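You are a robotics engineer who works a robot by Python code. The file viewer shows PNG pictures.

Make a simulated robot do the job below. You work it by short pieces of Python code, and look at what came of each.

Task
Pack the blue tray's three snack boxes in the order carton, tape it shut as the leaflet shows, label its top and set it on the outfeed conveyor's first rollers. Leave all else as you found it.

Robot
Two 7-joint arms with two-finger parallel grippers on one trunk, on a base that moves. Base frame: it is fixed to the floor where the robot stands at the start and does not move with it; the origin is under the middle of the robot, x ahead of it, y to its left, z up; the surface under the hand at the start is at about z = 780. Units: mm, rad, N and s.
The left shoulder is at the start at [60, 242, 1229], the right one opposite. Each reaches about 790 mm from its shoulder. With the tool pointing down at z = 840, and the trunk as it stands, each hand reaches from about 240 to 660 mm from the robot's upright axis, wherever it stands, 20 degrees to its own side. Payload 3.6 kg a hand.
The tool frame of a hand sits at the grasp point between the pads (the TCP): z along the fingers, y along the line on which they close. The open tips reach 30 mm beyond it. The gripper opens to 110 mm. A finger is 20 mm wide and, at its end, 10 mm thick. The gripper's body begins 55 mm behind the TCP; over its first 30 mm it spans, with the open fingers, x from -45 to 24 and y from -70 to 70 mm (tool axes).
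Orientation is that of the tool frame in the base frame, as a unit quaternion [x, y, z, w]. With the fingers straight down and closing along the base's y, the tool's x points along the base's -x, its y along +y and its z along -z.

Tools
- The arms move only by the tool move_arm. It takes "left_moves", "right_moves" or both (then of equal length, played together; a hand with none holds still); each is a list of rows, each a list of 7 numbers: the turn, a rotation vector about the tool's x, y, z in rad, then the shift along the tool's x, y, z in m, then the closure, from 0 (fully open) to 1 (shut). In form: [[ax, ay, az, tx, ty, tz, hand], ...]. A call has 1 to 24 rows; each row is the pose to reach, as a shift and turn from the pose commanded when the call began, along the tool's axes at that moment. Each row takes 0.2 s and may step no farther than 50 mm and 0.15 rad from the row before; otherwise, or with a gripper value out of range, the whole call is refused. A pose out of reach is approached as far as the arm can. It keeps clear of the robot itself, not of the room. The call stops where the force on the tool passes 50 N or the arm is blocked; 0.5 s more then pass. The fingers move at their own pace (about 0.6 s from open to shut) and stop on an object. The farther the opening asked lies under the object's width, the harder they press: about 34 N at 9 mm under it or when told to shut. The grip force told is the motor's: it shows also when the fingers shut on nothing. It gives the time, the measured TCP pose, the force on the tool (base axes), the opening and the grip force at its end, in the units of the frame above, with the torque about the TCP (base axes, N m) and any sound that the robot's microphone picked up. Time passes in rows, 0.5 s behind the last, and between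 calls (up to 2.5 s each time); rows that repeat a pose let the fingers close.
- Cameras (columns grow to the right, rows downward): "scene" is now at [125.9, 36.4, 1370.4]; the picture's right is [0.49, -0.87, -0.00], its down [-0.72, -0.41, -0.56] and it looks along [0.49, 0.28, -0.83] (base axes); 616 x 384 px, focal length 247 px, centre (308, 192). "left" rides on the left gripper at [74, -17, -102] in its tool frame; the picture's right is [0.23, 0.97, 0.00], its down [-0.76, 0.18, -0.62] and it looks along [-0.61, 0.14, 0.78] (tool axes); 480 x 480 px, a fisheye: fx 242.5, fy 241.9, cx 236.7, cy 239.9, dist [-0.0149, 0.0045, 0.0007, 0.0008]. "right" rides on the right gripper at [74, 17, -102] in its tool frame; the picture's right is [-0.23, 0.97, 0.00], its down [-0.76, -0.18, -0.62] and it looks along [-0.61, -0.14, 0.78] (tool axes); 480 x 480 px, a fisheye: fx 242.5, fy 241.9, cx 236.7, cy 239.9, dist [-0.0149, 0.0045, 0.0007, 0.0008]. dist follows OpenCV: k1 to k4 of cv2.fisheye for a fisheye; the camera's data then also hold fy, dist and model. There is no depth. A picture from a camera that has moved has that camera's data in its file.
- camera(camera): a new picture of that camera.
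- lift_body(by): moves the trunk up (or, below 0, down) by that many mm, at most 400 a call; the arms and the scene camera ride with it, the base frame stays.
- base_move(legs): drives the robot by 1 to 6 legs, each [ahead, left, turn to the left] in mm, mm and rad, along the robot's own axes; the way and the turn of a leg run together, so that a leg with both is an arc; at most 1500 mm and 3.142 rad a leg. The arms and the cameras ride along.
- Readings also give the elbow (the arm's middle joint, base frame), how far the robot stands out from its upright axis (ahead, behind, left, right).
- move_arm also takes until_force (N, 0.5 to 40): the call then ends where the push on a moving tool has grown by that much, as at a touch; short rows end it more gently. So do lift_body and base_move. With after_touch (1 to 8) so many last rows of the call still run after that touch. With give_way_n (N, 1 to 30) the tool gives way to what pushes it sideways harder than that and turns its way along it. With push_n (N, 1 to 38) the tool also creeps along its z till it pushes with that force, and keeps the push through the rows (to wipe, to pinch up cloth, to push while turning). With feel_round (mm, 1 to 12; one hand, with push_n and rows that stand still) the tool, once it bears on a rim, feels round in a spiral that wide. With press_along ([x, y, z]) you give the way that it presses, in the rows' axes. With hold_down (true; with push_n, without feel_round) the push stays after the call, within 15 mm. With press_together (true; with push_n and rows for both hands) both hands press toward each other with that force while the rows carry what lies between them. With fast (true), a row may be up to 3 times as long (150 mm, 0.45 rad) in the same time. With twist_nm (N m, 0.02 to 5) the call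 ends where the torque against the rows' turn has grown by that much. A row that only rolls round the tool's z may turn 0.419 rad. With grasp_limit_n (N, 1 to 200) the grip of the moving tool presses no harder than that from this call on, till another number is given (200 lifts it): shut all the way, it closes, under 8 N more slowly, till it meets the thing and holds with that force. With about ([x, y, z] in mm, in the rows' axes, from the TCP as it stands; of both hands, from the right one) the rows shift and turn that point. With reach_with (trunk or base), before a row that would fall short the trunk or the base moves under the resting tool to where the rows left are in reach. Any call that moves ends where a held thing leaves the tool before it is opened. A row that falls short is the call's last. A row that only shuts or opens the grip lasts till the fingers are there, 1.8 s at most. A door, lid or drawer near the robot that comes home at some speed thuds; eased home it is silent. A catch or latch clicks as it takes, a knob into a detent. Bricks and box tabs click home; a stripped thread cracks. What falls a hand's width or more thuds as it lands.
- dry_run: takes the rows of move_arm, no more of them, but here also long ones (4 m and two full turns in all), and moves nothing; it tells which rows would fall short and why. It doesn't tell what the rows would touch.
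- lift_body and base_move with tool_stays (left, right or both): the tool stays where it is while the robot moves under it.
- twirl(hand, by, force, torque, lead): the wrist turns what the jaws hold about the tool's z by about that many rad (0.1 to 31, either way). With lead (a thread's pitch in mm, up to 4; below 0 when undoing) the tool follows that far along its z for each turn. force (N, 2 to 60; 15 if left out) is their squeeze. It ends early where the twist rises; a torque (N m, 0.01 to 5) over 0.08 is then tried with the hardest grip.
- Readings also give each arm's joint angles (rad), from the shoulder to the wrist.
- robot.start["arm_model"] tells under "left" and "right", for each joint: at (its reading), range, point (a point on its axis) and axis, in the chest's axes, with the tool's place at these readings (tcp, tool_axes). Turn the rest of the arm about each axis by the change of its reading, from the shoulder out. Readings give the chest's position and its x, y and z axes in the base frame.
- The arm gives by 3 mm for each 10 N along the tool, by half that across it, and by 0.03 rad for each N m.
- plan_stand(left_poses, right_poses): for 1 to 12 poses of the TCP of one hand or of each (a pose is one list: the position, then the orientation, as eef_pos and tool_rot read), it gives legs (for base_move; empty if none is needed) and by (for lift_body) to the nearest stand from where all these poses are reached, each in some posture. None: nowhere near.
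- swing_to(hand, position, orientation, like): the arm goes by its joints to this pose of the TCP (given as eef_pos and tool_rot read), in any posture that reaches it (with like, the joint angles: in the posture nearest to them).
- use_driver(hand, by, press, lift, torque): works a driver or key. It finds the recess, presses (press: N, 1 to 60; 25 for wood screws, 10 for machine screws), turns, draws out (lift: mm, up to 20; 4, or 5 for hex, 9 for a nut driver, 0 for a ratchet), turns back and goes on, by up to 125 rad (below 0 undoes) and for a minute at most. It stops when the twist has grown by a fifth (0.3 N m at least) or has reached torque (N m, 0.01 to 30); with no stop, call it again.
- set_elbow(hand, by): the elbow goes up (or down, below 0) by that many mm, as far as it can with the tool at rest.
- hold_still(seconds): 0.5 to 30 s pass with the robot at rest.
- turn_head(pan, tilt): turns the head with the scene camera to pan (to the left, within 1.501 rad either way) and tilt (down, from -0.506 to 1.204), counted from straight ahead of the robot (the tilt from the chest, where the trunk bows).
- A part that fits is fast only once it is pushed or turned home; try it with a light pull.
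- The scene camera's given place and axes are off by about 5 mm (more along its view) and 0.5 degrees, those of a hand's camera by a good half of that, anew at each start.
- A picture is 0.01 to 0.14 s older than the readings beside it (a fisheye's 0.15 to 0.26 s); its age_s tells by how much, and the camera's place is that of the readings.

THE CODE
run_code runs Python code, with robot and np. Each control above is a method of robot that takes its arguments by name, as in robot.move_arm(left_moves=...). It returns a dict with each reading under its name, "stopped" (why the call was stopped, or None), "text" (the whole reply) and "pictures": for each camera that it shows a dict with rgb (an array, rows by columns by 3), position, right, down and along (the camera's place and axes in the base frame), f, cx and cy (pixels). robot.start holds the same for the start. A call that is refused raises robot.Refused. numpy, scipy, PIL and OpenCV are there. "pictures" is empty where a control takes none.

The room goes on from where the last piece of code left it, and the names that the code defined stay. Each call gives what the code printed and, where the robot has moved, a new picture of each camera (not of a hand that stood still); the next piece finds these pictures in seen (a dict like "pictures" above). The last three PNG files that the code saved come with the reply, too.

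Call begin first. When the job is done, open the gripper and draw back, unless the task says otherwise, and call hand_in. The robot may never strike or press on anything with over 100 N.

Request:
begin()

```text
The code runs in /workdir/runs/start0.
clock: 0.0
left_eef_pos: [352.3, 336.1, 1044.8]
left_tool_rot: [-0.001, 1.0, 0.0, 0.0]
left_contact_force: [0.1, 0.4, -0.5]
left_ft_torque: [0.0, -0.04, 0.01]
left_grip_width: 109.9
left_grasp_force: 0.2
left_joint angles: [0.977, 1.299, -0.759, 2.269, 2.307, -2.225, 1.684]
left_elbow: [150.6, 537.0, 1179.7]
right_eef_pos: [474.9, 10.9, 1048.2]
right_tool_rot: [0.0, 1.0, -0.001, 0.0]
right_contact_force: [0.3, 0.5, 1.2]
right_ft_torque: [-0.04, 0.01, 0.0]
right_grip_width: 110.0
right_grasp_force: 0.1
right_joint angles: [1.723, 0.15, -1.59, 1.463, -2.14, 1.899, -2.44]
right_elbow: [371.7, -255.3, 1242.1]
trunk travel left (down, up): [-344.0, 419.0]
robot x, y, heading: [1.2, -0.9, -0.003]
stands out: [533.0, 280.0, 610.0, 317.0]
chest position: [40.8, 1.5, 1232.3]
chest axes: [[0.9938, 0.0, -0.1114], [0.0, 1.0, -0.0002], [0.1114, 0.0002, 0.9938]]
head pan, tilt: [0.517, 0.974]
at 0 s; pictures: scene, right, left
```

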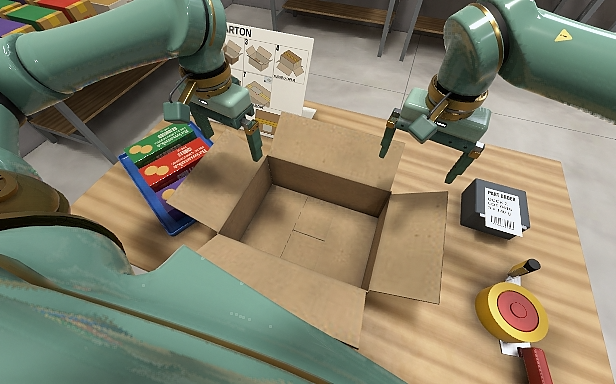

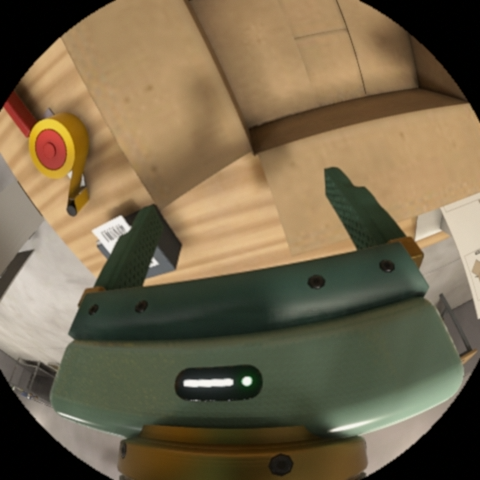

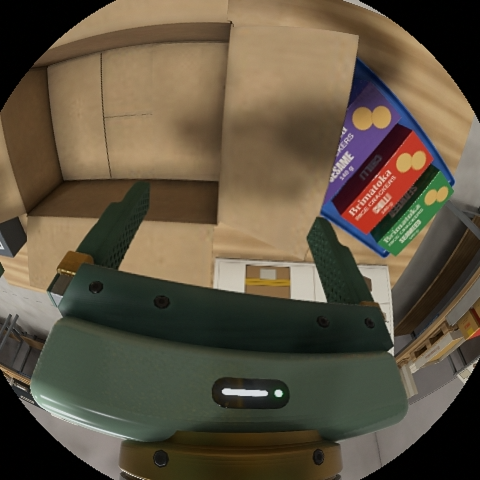

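```python
import json, os, time
from PIL import Image
s=robot.start
for k,v in s.items():
    if k not in ('pictures','text'): print(k, v)
for k,p in s['pictures'].items():
    print(k,{a:b for a,b in p.items() if a!='rgb'})
print([m for m in dir(robot) if not m.startswith('_')])
im=Image.fromarray(s['pictures']['scene']['rgb']); im.resize((1848,1152),Image.LANCZOS).save('a.png')
print(os.getcwd(), os.listdir('.'))
```

```text
stopped None
clock 0.0
left_eef_pos [352.3, 336.1, 1044.8]
left_tool_rot [-0.001, 1.0, 0.0, 0.0]
left_contact_force [0.1, 0.4, -0.5]
left_ft_torque [0.0, -0.04, 0.01]
left_grip_width 109.9
left_grasp_force 0.2
left_joint angles [0.977, 1.299, -0.759, 2.269, 2.307, -2.225, 1.684]
left_elbow [150.6, 537.0, 1179.7]
right_eef_pos [474.9, 10.9, 1048.2]
right_tool_rot [0.0, 1.0, -0.001, 0.0]
right_contact_force [0.3, 0.5, 1.2]
right_ft_torque [-0.04, 0.01, 0.0]
right_grip_width 110.0
right_grasp_force 0.1
right_joint angles [1.723, 0.15, -1.59, 1.463, -2.14, 1.899, -2.44]
right_elbow [371.7, -255.3, 1242.1]
trunk travel left (down, up) [-344.0, 419.0]
robot x, y, heading [1.2, -0.9, -0.003]
stands out [533.0, 280.0, 610.0, 317.0]
chest position [40.8, 1.5, 1232.3]
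chest axes [[0.9938, 0.0, -0.1114], [0.0, 1.0, -0.0002], [0.1114, 0.0002, 0.9938]]
head pan, tilt [0.517, 0.974]
arm_model {'left': {'at': [0.97756, 1.29905, -0.75887, 2.26858, 2.30767, -2.2246, 1.68354], 'range': [[-1.15192, 2.96706], [-0.40143, 2.56563], [-2.56563, 2.56563], [0.03491, 2.51327], [-2.86234, 2.86234], [-2.86234, 2.86234], [-3.00197, 3.00197]], 'point': [[19.4, 173.5, 0.2], [19.4, 241.5, 0.3], [40.2, 331.7, -13.8], [116.7, 536.7, -39.7], [193.8, 484.6, -13.5], [309.1, 335.7, 40.1], [315.3, 335.7, -14.6]], 'axis': [[0.0, -1.0, -0.0002], [0.5586, -0.0001, 0.8294], [-0.2227, -0.9633, 0.1498], [0.1953, -0.1946, -0.9612], [-0.5888, 0.7606, -0.2736], [-0.9111, 0.0964, 0.4007], [-0.1119, 0.0002, 0.9937]], 'slides': [False, False, False, False, False, False, False], 'tcp': [330.4, 335.6, -148.7], 'tool_axes': [[-0.9937, -0.0013, -0.1119], [-0.0013, 1.0, -0.0004], [0.1119, -0.0002, -0.9937]]}, 'right': {'at': [1.72316, 0.14957, -1.58982, 1.46206, -2.13908, 1.89962, -2.43962], 'range': [[-1.15192, 2.96706], [-0.40143, 2.56563], [-2.56563, 2.56563], [0.03491, 2.51327], [-2.86234, 2.86234], [-2.86234, 2.86234], [-3.00197, 3.00197]], 'point': [[19.4, -173.9, 0.2], [19.4, -241.9, 0.2], [110.9, -255.9, 14.3], [328.7, -259.6, 47.3], [380.1, -178.0, 53.5], [430.1, 11.3, 57.5], [436.2, 11.3, 2.8]], 'axis': [[0.0, -1.0, -0.0002], [0.1523, 0.0002, -0.9883], [0.9773, -0.1491, 0.1506], [-0.1495, 0.0186, 0.9886], [0.2553, 0.9666, 0.0204], [-0.4998, 0.6612, -0.5594], [0.1114, -0.0001, -0.9938]], 'slides': [False, False, False, False, False, False, False], 'tcp': [451.2, 11.3, -131.3], 'tool_axes': [[-0.9938, 0.0001, -0.1114], [0.0001, 1.0, -0.0001], [0.1114, -0.0001, -0.9938]]}}
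scene {'position': array([ 125.9,   36.4, 1370.4]), 'right': array([ 4.944e-01, -8.692e-01, -1.000e-04]), 'down': array([-0.7194, -0.4092, -0.5613]), 'along': array([ 0.4878,  0.2775, -0.8276]), 'f': 247.0, 'cx': 308.0, 'cy': 192.0, 'age_s': 0.031}
right {'position': array([ 401.9,   29.1, 1152.3]), 'right': array([2.261e-01, 9.741e-01, 3.000e-04]), 'down': array([ 0.7622, -0.1772,  0.6226]), 'along': array([ 0.6065, -0.1405, -0.7826]), 'f': 242.5, 'cx': 236.7, 'cy': 239.9, 'fy': 241.9, 'dist': array([-0.0149,  0.0045,  0.0007,  0.0008]), 'model': 'fisheye', 'age_s': 0.209}
left {'position': array([ 279. ,  317.3, 1144.6]), 'right': array([-0.2292,  0.9734, -0.0016]), 'down': array([0.7613, 0.1802, 0.6229]), 'along': array([ 0.6066,  0.1415, -0.7824]), 'f': 242.5, 'cx': 236.7, 'cy': 239.9, 'fy': 241.9, 'dist': array([-0.0149,  0.0045,  0.0007,  0.0008]), 'model': 'fisheye', 'age_s': 0.228}
['Refused', 'start']
/workdir/runs/start0 ['now.json', '.link', '.new', 'a.png', '.mark', '.shown', 'printed.txt', 'pics']
at 0 s; pictures: a.png
```

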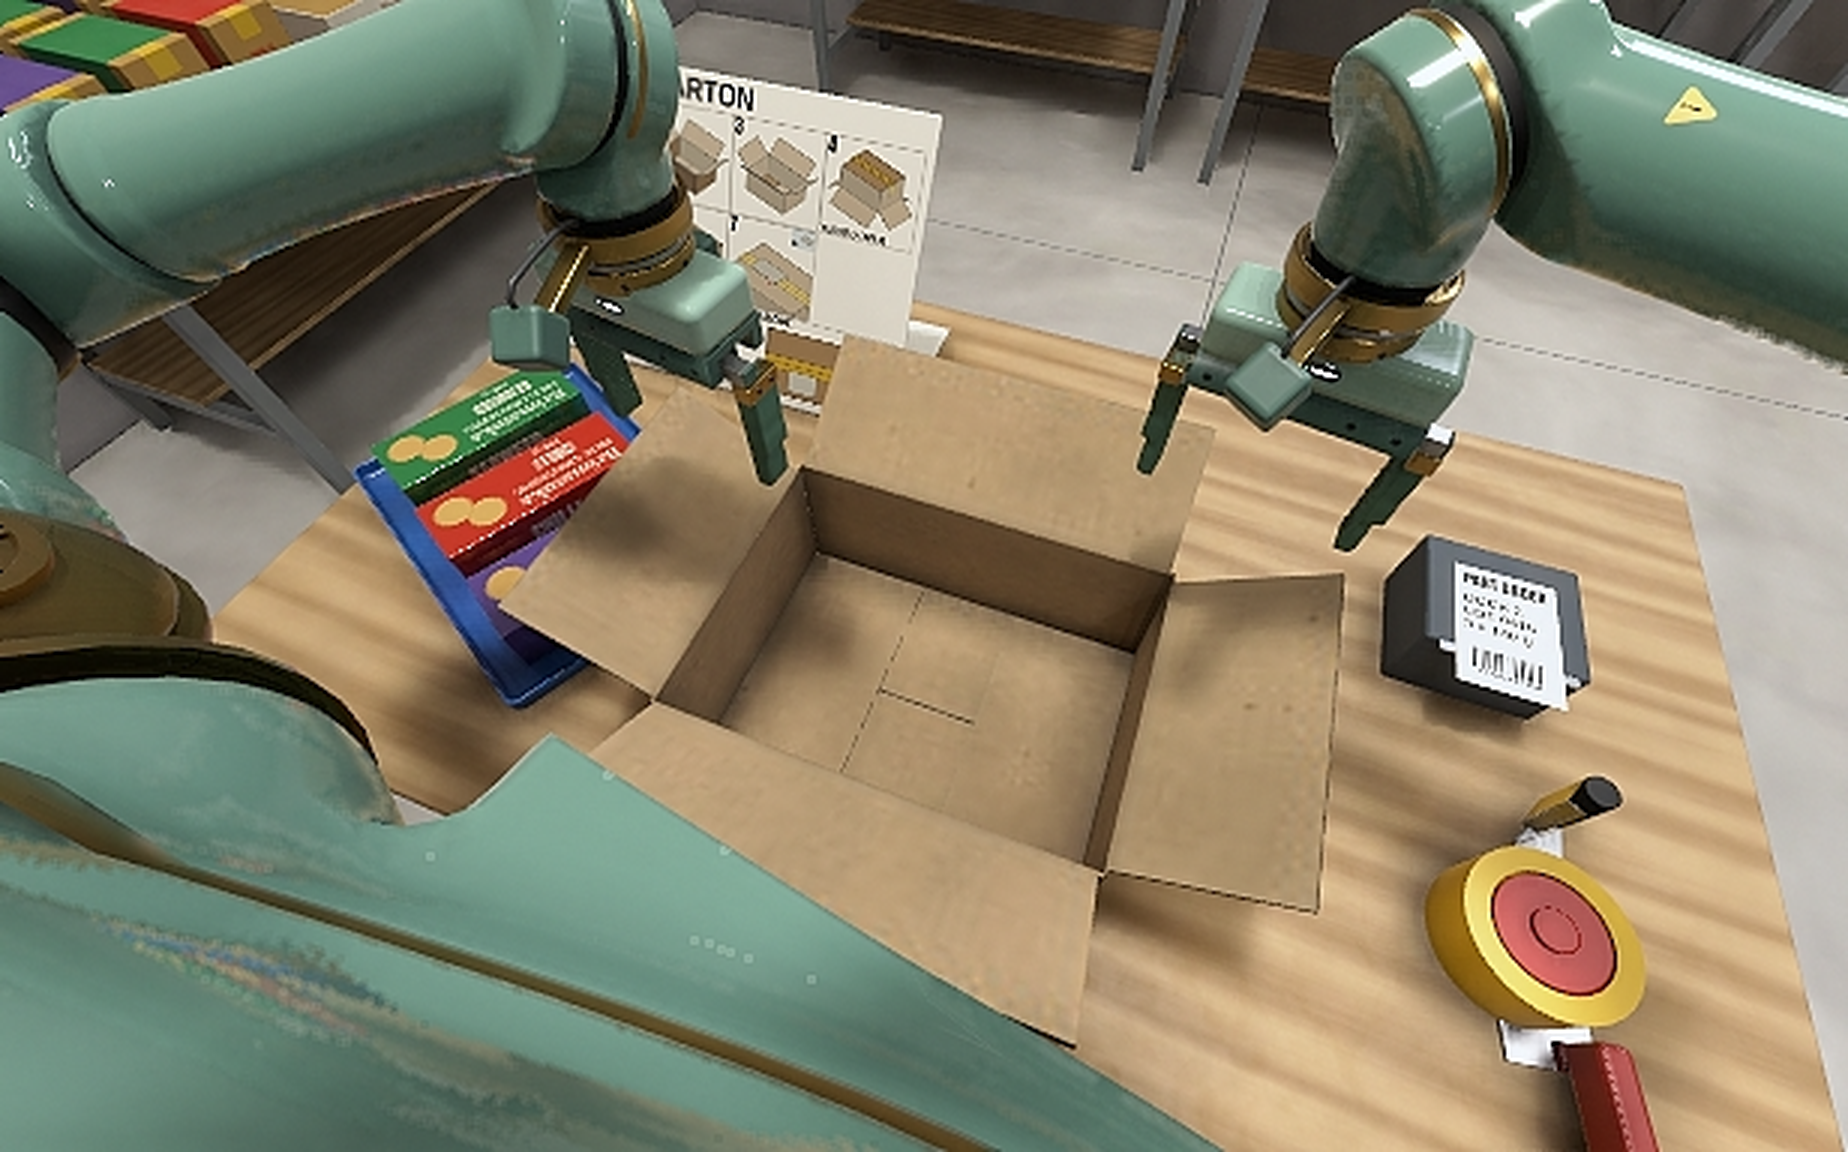

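```python
import cv2
from scipy.spatial.transform import Rotation as R, Slerp
from PIL import Image, ImageDraw
np.set_printoptions(precision=3, suppress=True, linewidth=160)
S={'last':robot.start}
PICS=dict(robot.start['pictures'])
def upd(r):
    if 'left_eef_pos' in r or 'right_eef_pos' in r:
        d=dict(S['last']); d.update(r); S['last']=d
    for k,p in (r.get('pictures') or {}).items(): PICS[k]=p
    return r
def cam(c):
    r=robot.camera(camera=c); upd(r); return r['pictures'][c]
def ray(p,u,v):
    if p.get('model')=='fisheye':
        x=(u-p['cx'])/p['f']; y=(v-p['cy'])/p['fy']; td=np.hypot(x,y); k=p['dist']; t=td
        for i in range(20):
            t=td/(1+k[0]*t**2+k[1]*t**4+k[2]*t**6+k[3]*t**8)
        s=np.sin(t)/td if td>1e-9 else 1
        d=np.array([x*s,y*s,np.cos(t)])
    else:
        d=np.array([(u-p['cx'])/p['f'],(v-p['cy'])/p['f'],1.0])
    D=d[0]*np.array(p['right'])+d[1]*np.array(p['down'])+d[2]*np.array(p['along'])
    return np.array(p['position'],float),D/np.linalg.norm(D)
def hit(p,u,v,z,ax=2):
    o,d=ray(p,u,v); return o+d*(z-o[ax])/d[ax]
def proj(p,P):
    P=np.asarray(P,float); d=P-np.array(p['position'])
    x=d@np.array(p['right']); y=d@np.array(p['down']); z=d@np.array(p['along'])
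    if p.get('model')=='fisheye':
        r=np.hypot(x,y); t=np.arctan2(r,z); k=p['dist']
        td=t*(1+k[0]*t**2+k[1]*t**4+k[2]*t**6+k[3]*t**8); s=td/np.maximum(r,1e-9)
        return np.stack([p['cx']+p['f']*x*s,p['cy']+p['fy']*y*s],-1)
    return np.stack([p['cx']+p['f']*x/z,p['cy']+p['f']*y/z],-1)
def tri(*obs):
    A=np.zeros((3,3)); b=np.zeros(3); rs=[]
    for p,u,v in obs:
        o,d=ray(p,u,v); M=np.eye(3)-np.outer(d,d); A+=M; b+=M@o; rs.append((o,M))
    X=np.linalg.solve(A,b)
    return X,[round(float(np.linalg.norm(M@(X-o))),1) for o,M in rs]
def save(p,name,k=3,box=None,grid=0):
    im=Image.fromarray(p['rgb']); x0=y0=0
    if box: im=im.crop(box); x0,y0=box[:2]
    im=im.resize((int(im.width*k),int(im.height*k)),Image.BICUBIC)
    if grid:
        d=ImageDraw.Draw(im)
        for x in range((x0//grid+1)*grid,int(x0+im.width/k),grid):
            X=(x-x0+.5)*k; d.line([X,0,X,10],fill=(0,255,255)); d.text((X+2,10),str(x),fill=(0,255,255))
            for y in range((y0//grid+1)*grid,int(y0+im.height/k),grid):
                Y=(y-y0+.5)*k; d.line([X-3,Y,X+3,Y],fill=(0,255,255)); d.line([X,Y-3,X,Y+3],fill=(0,255,255))
        for y in range((y0//grid+1)*grid,int(y0+im.height/k),grid):
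            Y=(y-y0+.5)*k; d.text((2,Y-5),str(y),fill=(0,255,255))
    im.save(name); return im
def ortho(p,O,U,V,nu,nv,res=0.5):
    # picture of plane: pixel (i,j)-> O+U*i*res+V*j*res
    i,j=np.meshgrid(np.arange(int(nu/res)),np.arange(int(nv/res)))
    P=np.array(O,float)+i[...,None]*res*np.array(U,float)+j[...,None]*res*np.array(V,float)
    uv=proj(p,P).astype(np.float32)
    return cv2.remap(p['rgb'],uv[...,0],uv[...,1],cv2.INTER_CUBIC)
def top(p,z,x0,x1,y0,y1,name=None,res=0.5,grid=50):
    # top view: up = +x, left = +y
    a=ortho(p,[x1,y1,z],[0,-1,0],[-1,0,0],y1-y0,x1-x0,res)
    im=Image.fromarray(a); d=ImageDraw.Draw(im)
    if grid:
        xs=range(int(np.ceil(x0/grid))*grid,int(x1)+1,grid); ys=range(int(np.ceil(y0/grid))*grid,int(y1)+1,grid)
        for x in xs:
            d.text((2,(x1-x)/res-5),str(x),fill=(0,255,255))
            for y in ys:
                X=(y1-y)/res;Y=(x1-x)/res; d.line([X-4,Y,X+4,Y],fill=(0,255,255)); d.line([X,Y-4,X,Y+4],fill=(0,255,255))
        for y in ys: d.text(((y1-y)/res-8,2),str(y),fill=(0,255,255))
    if name: im.save(name)
    return im
def pinview(p,name,fov=80,N=1000,look=None,up=(0,0,1)):
    a=np.array(p['along']) if look is None else np.array(look,float)-p['position']; a=a/np.linalg.norm(a)
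    r=np.cross(a,up); r/=np.linalg.norm(r); d=np.cross(a,r); h=np.tan(np.radians(fov/2))*1000
    im=ortho(p,p['position']+1000*a-h*r-h*d,r,d,2*h,2*h,2*h/N); Image.fromarray(im).save(name)
P0=dict(PICS)
looks={}
for pan,tilt in [(1.4,0.5),(0.0,0.4),(-1.3,0.5)]:
    upd(robot.turn_head(pan=pan,tilt=tilt)); p=cam('scene'); looks[(pan,tilt)]=p
    save(p,f'look{pan}.png',2)
```

```text
at 11 s; pictures: scene, look1.4.png, look0.0.png, look-1.3.png
```

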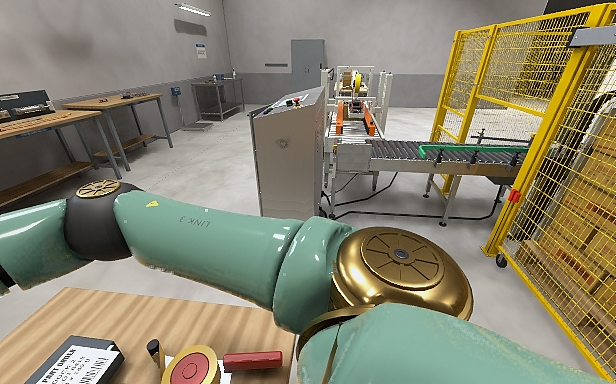

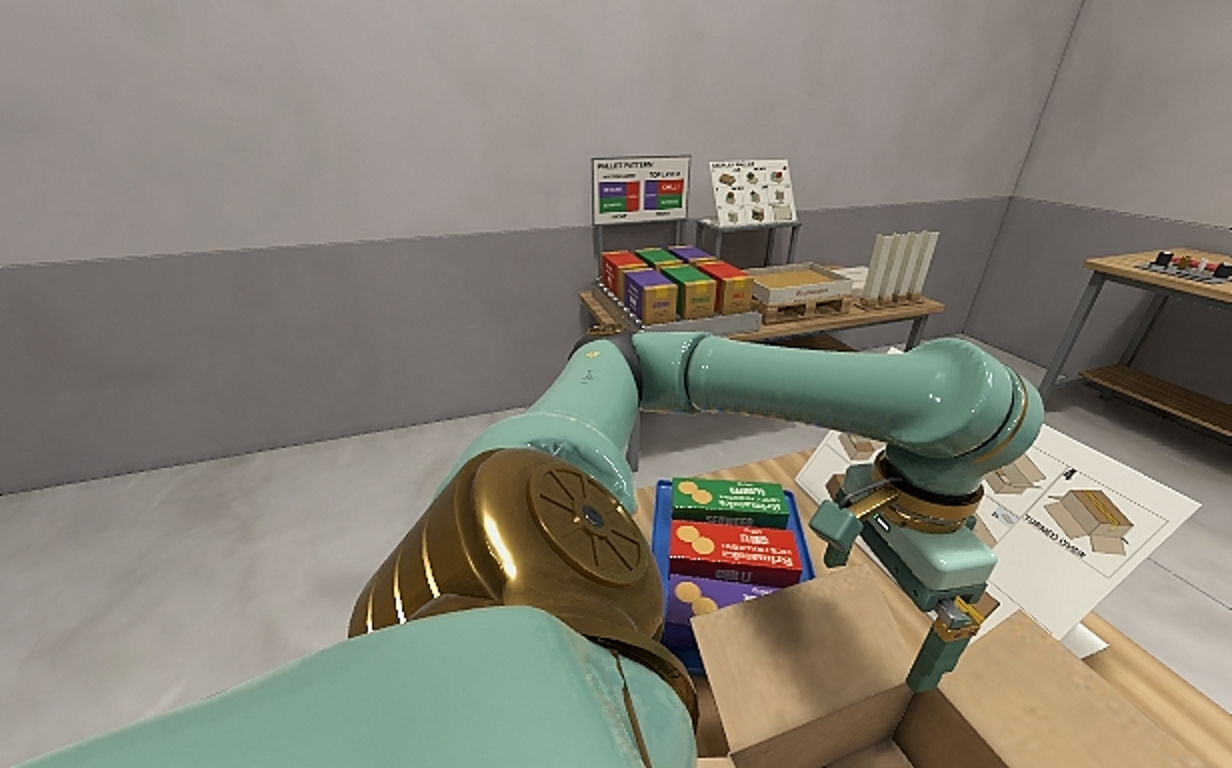

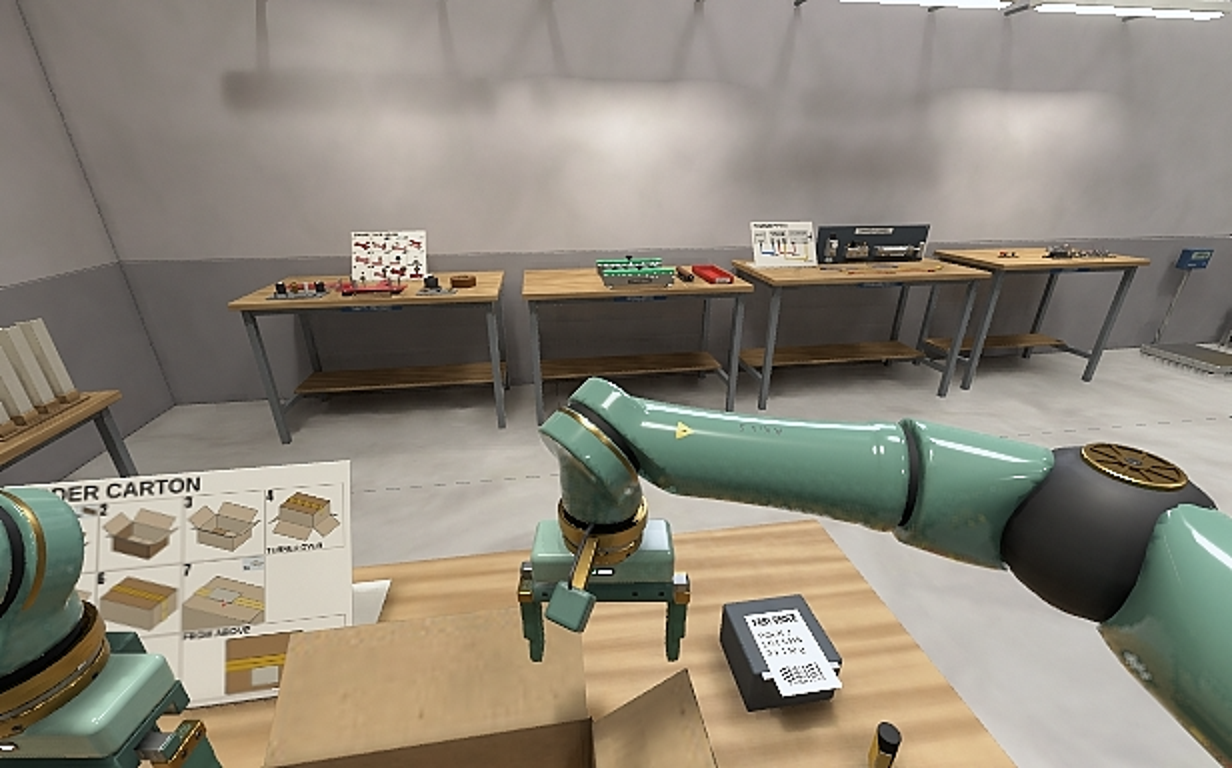

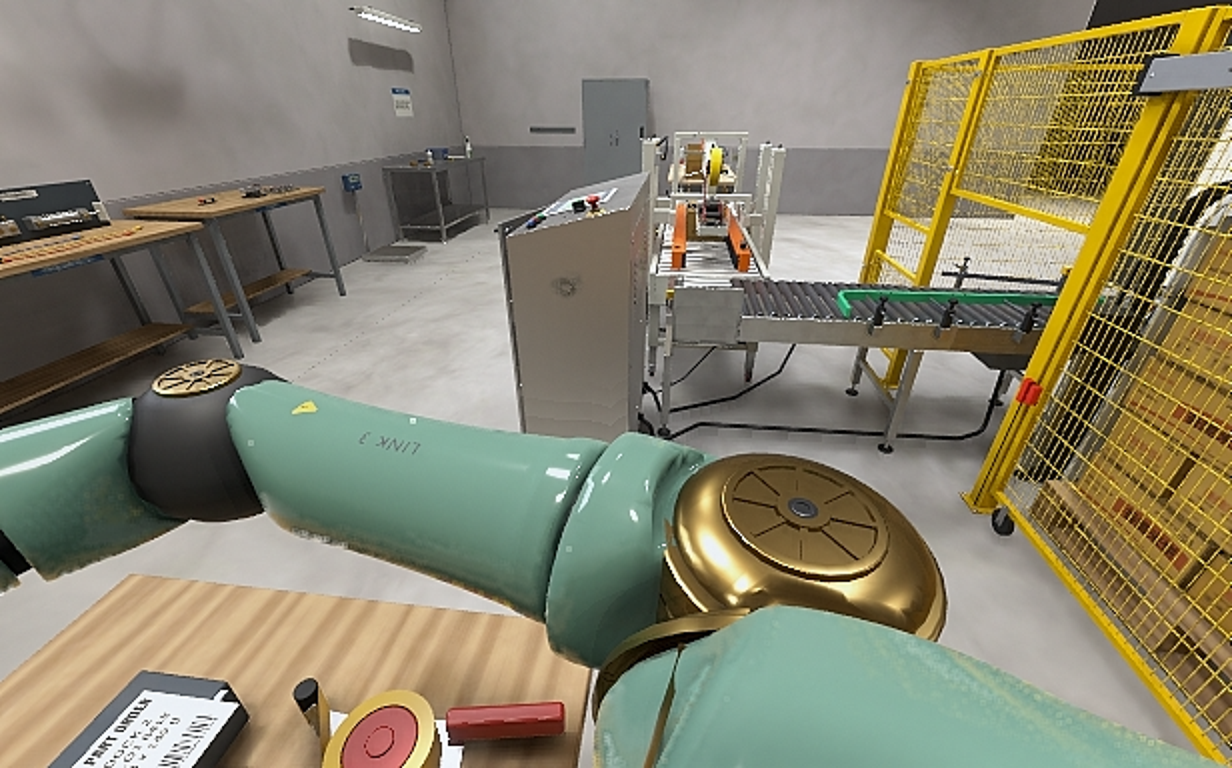

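```python
def pose(h):
    r=S['last']; return np.array(r[h+'_eef_pos'],float), R.from_quat(r[h+'_tool_rot'])
G={'left':0.0,'right':0.0}
def axes(z,y=None,x=None):
    z=np.array(z,float); z/=np.linalg.norm(z)
    if y is not None:
        y=np.array(y,float); y-=z*(y@z); y/=np.linalg.norm(y); x=np.cross(y,z)
    else:
        x=np.array(x,float); x-=z*(x@z); x/=np.linalg.norm(x); y=np.cross(z,x)
    return R.from_matrix(np.stack([x,y,z],1))
DOWN=axes([0,0,-1],[0,1,0])
def Rz(d): return R.from_euler('z',d,degrees=True)
def Ry(d): return R.from_euler('y',d,degrees=True)
def Rx(d): return R.from_euler('x',d,degrees=True)
def dense(p0,r0,g0,wps,step=40,astep=0.13):
    out=[]; p,r,g=p0,r0,g0
    for w in wps:
        p1=p if w[0] is None else np.array(w[0],float); r1=r if (len(w)<2 or w[1] is None) else w[1]; g1=g if (len(w)<3 or w[2] is None) else w[2]
        rv=(r.inv()*r1).as_rotvec()
        n=max(1,int(np.ceil(max(np.linalg.norm(p1-p)/step,np.linalg.norm(rv)/astep))))
        for i in range(1,n+1):
            t=i/n; out.append((p+(p1-p)*t,r*R.from_rotvec(rv*t),g1))
        p,r,g=p1,r1,g1
    return out
def torows(p0,r0,L):
    return [[float(v) for v in list((r0.inv()*r).as_rotvec())+list(r0.inv().apply(p-p0)/1000)+[g]] for p,r,g in L]
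def rep(h,r=None):
    r=r or S['last']; p,q=pose(h); M=q.as_matrix()
    print(h,'pos',p,'z',M[:,2],'y',M[:,1],'F',r.get(h+'_contact_force'),'T',r.get(h+'_ft_torque'),'w',r.get(h+'_grip_width'),'gf',r.get(h+'_grasp_force'),'stop:',r.get('stopped'))
KNOWN=('clock','left_','right_','trunk travel','robot x','stands out','chest ','head pan')
def extra(r):
    for l in r['text'].split('\n'):
        if l.strip() and not l.startswith(KNOWN): print('   >',l[:600])
def path(h,wps,step=40,astep=0.13,quiet=False,**kw):
    p0,r0=pose(h); L=dense(p0,r0,G[h],wps,step,astep)
    while L:
        p0,r0=pose(h)
        n=24
        while n>1 and max((r0.inv()*x[1]).magnitude() for x in L[:n])>2.8: n-=1
        C=L[:n]; L=L[n:]
        r=upd(robot.move_arm(**{h+'_moves':torows(p0,r0,C)},**kw)); G[h]=C[-1][2]
        extra(r)
        if r['stopped']: break
        if L and np.linalg.norm(pose(h)[0]-C[-1][0])>12: print('short',C[-1][0]); break
    if not quiet: rep(h,r)
    return r
def go(h,p=None,r=None,g=None,**kw): return path(h,[(p,r,g)],**kw)
def rel(h,d,**kw): return go(h,pose(h)[0]+np.array(d,float),**kw)
def grip(h,g,n=3,**kw):
    r=upd(robot.move_arm(**{h+'_moves':[[0,0,0,0,0,0,float(g)]]*n},**kw)); G[h]=g; extra(r); rep(h,r); return r
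def W(mm): return 1-mm/110
def dry(h,wps,step=60,astep=0.3):
    p0,r0=pose(h); L=dense(p0,r0,G[h],wps,1e4,10)
    r=robot.dry_run(**{h+'_moves':torows(p0,r0,L)}); print(r['text']); return r
def head(pan,tilt): upd(robot.turn_head(pan=pan,tilt=tilt)); return cam('scene')
top(P0['scene'],780,100,800,-500,750,'t0.png',res=0.8)
top(P0['left'],780,100,800,-200,750,'t1.png',res=0.8)
top(P0['right'],780,100,800,-500,450,'t2.png',res=0.8)
```

```text
at 11 s; pictures: t0.png, t1.png, t2.png
```

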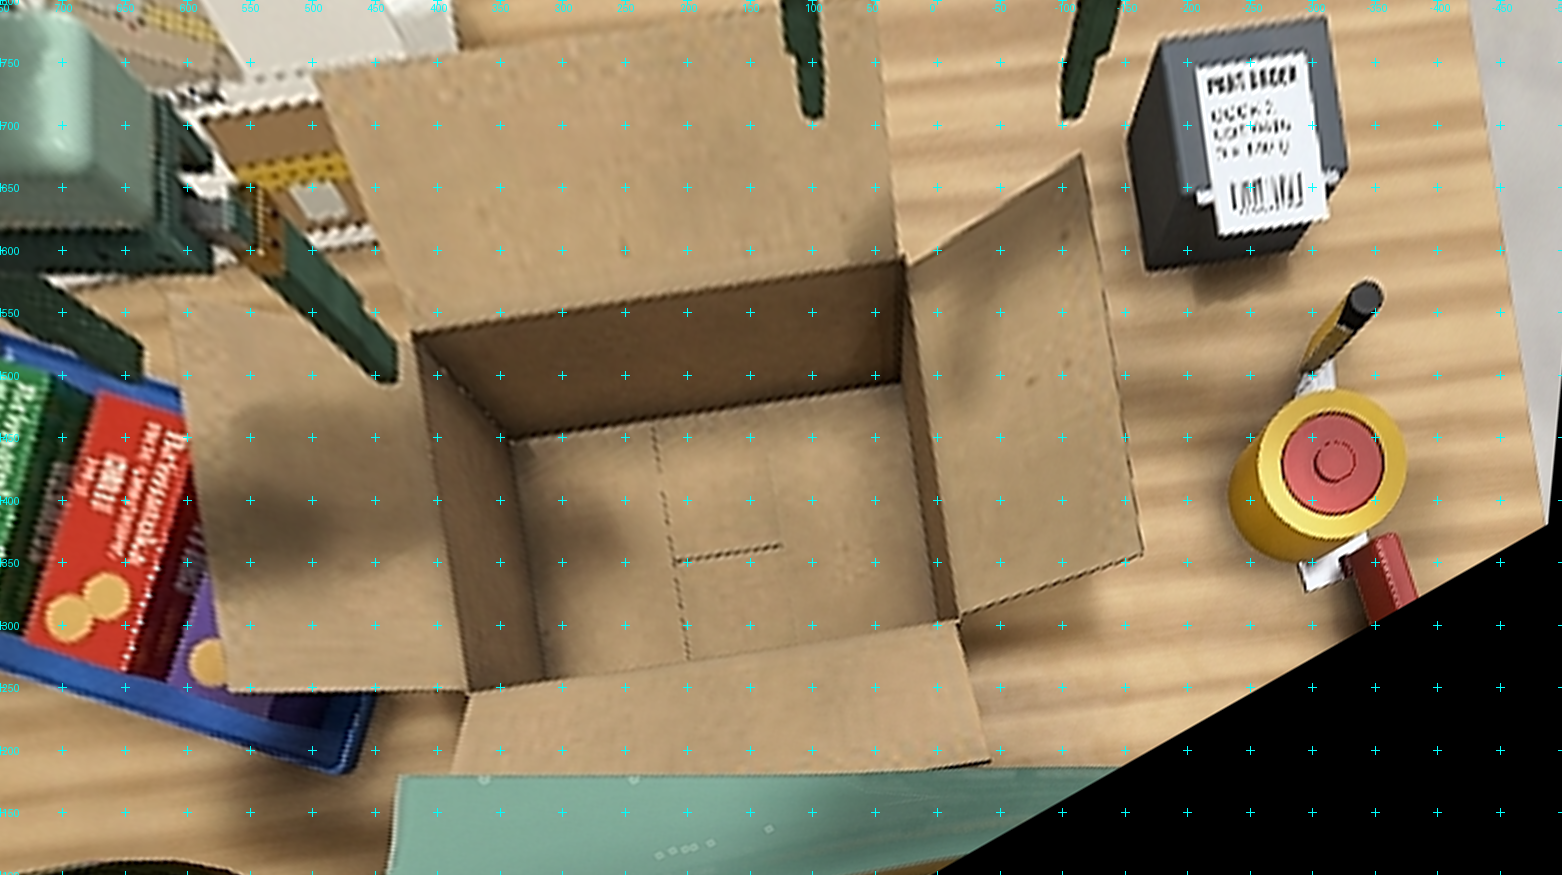

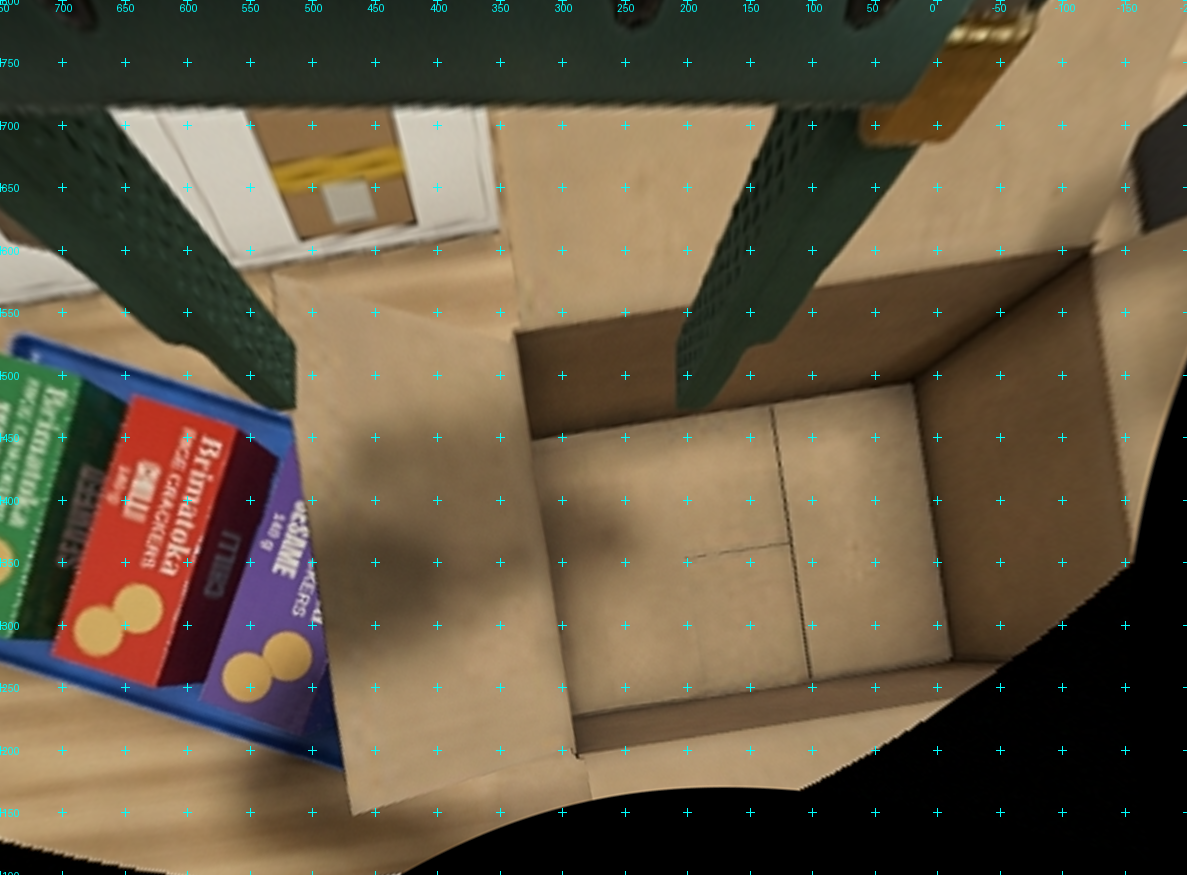

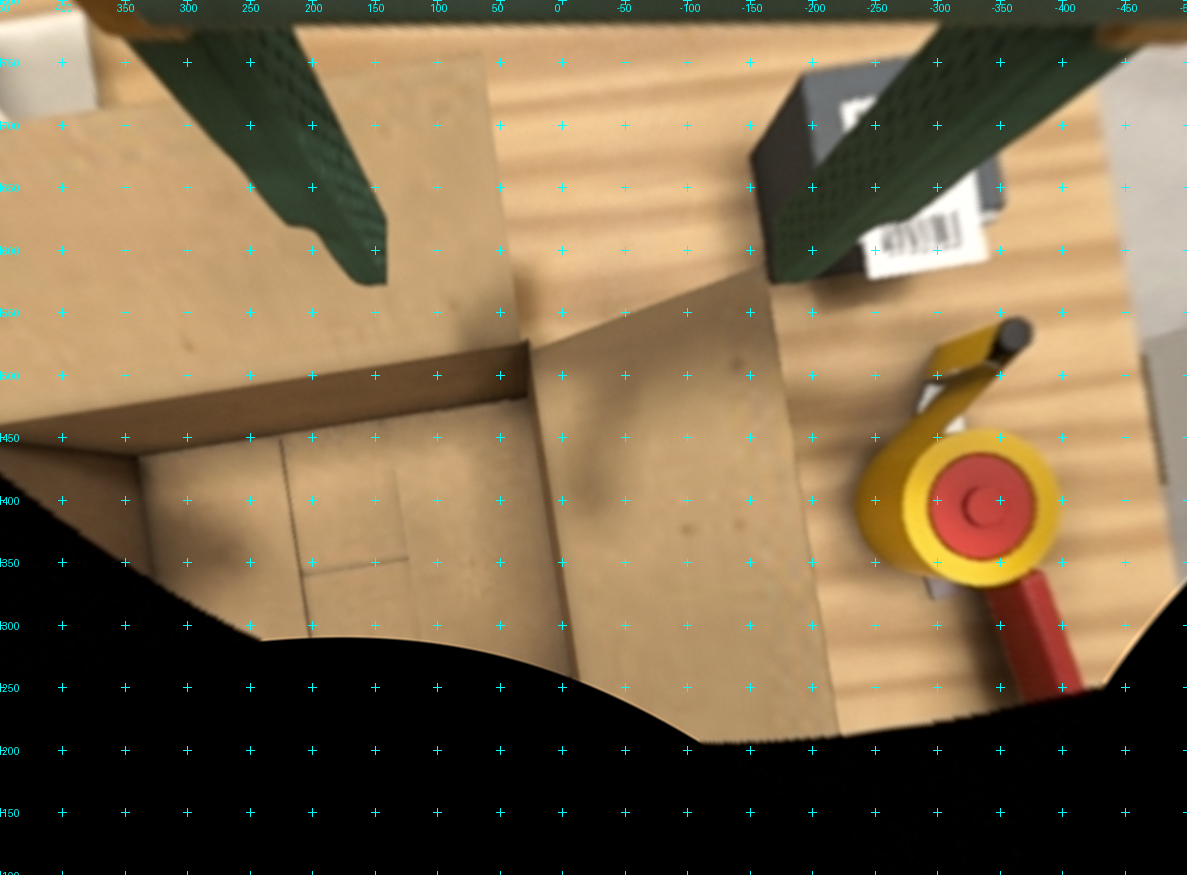

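```python
Rl=axes([0.78,0.05,-0.62],[0,1,0])
dry('left',[([450,470,1060],Rl)])
r=go('left',[450,470,1060],Rl)
p=cam('left'); L1=p
pinview(p,'a.png',fov=85,look=[640,530,930])
p=head(0.7,0.6); save(p,'b.png',3)
```

```text
every row is in reach
   > left joints allow a turn about the tool's z of: [6.283, -1.92]
left pos [ 450.6  467.9 1061.4] z [ 0.78   0.047 -0.624] y [-0.033  0.999  0.033] F [-0.6, -0.9, 0.5] T [0.01, -0.02, -0.04] w 109.9 gf 0.1 stop: None
at 20 s; pictures: scene, left, a.png, b.png
```

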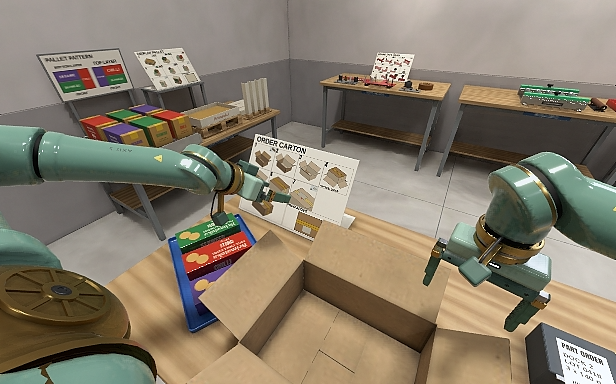

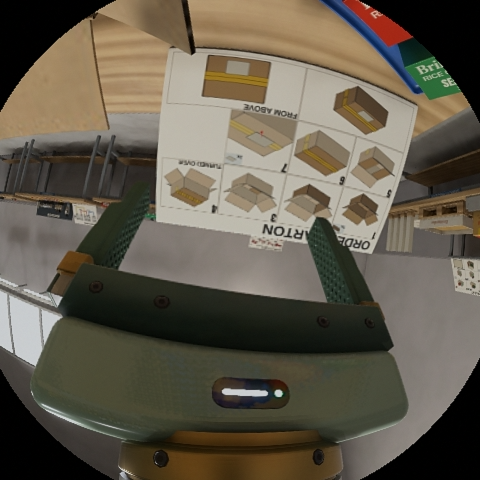

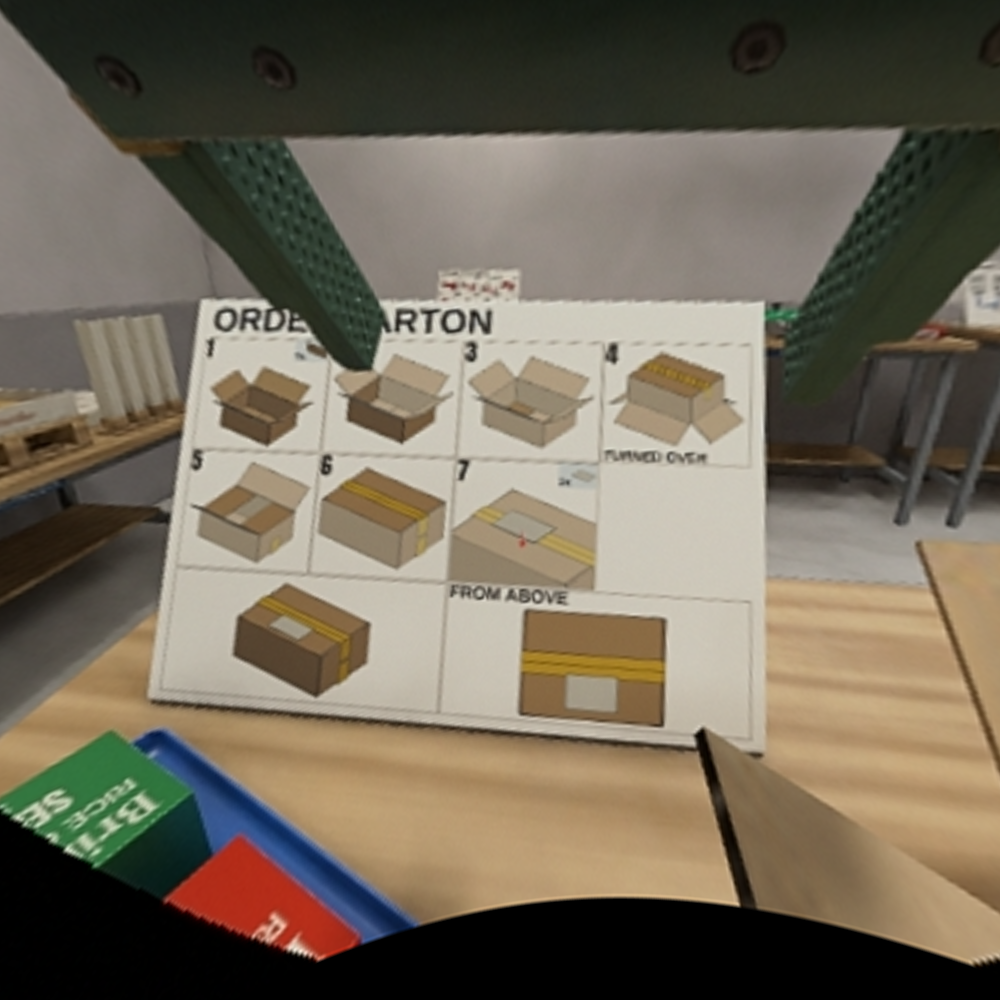

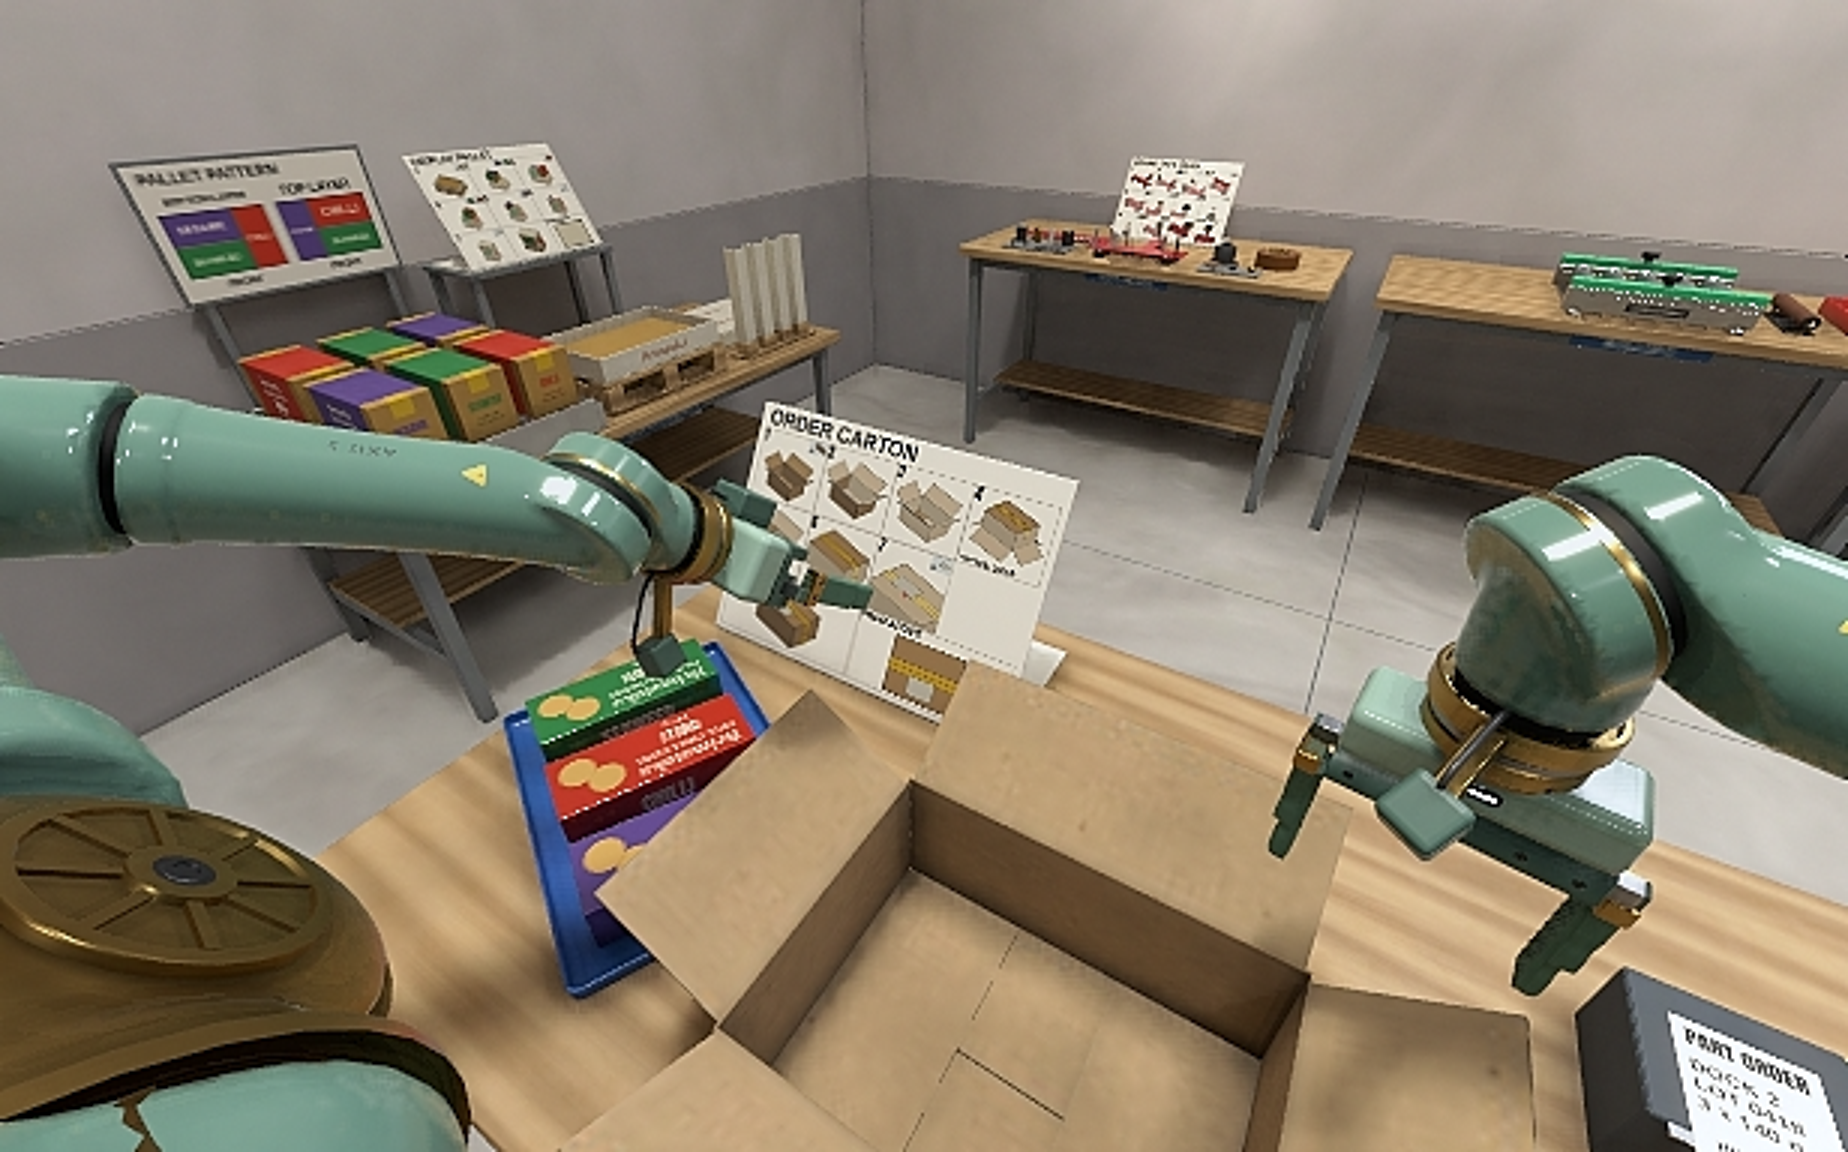

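```python
sc=PICS['scene']
print(tri((L1,157,221),(sc,359.7,160)))
print(tri((L1,372,253),(sc,255.3,134)))
print(tri((L1,418,105),(sc,239,208)))
print(hit(L1,168,47,780),hit(L1,418,104,780))
save(L1,'a.png',4,(140,30,440,270),grid=20)
```

```text
(array([ 760.638,  376.576, 1048.488]), [2.1, 2.1])
(array([ 696.517,  790.418, 1048.392]), [4.3, 4.3])
(array([536.355, 744.796, 807.88 ]), [3.0, 3.0])
[621.282 347.578 780.   ] [554.972 769.921 780.   ]
at 20 s; pictures: a.png
```

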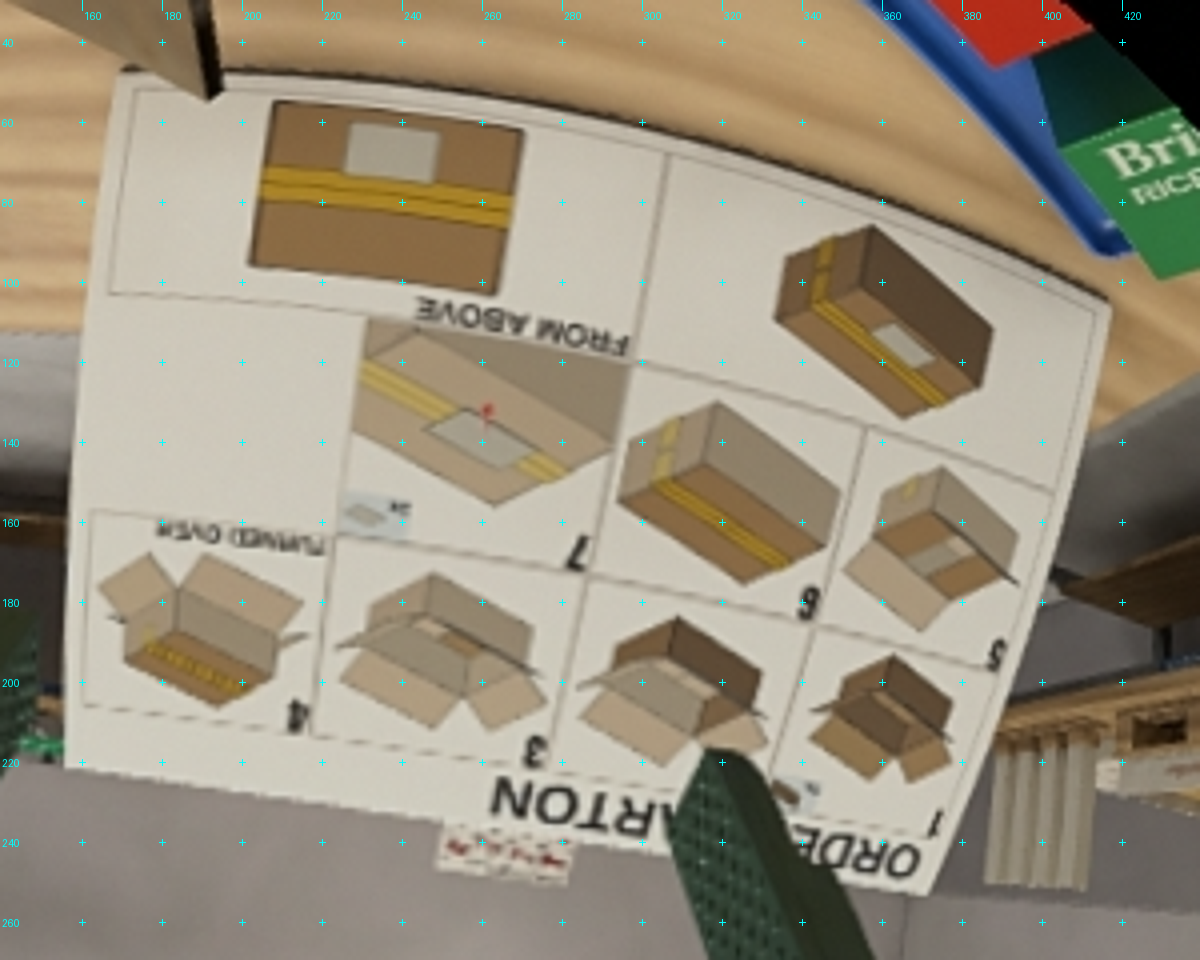

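```python
Rl=axes([0.68,0.11,-0.72],[-0.15,1,0])
r=go('left',[590,610,1000],Rl)
p=cam('left'); L2=p
O=np.array([696.,790,1048]); U=np.array([64,-414,0.]); U/=np.linalg.norm(U); V=np.array([555,770,780.])-O; V-=U*(V@U); V/=np.linalg.norm(V)
Image.fromarray(ortho(p,O-10*U-10*V,U,V,440,325,0.28)).save('a.png')
```

```text
> left joints allow a turn about the tool's z of: [3.142, -2.618]
left pos [ 589.   611.2 1000.3] z [ 0.685  0.114 -0.72 ] y [-0.159  0.987  0.005] F [-0.3, 0.1, 0.2] T [-0.01, 0.03, 0.03] w 109.9 gf 0.0 stop: None
at 24 s; pictures: scene, left, a.png
```

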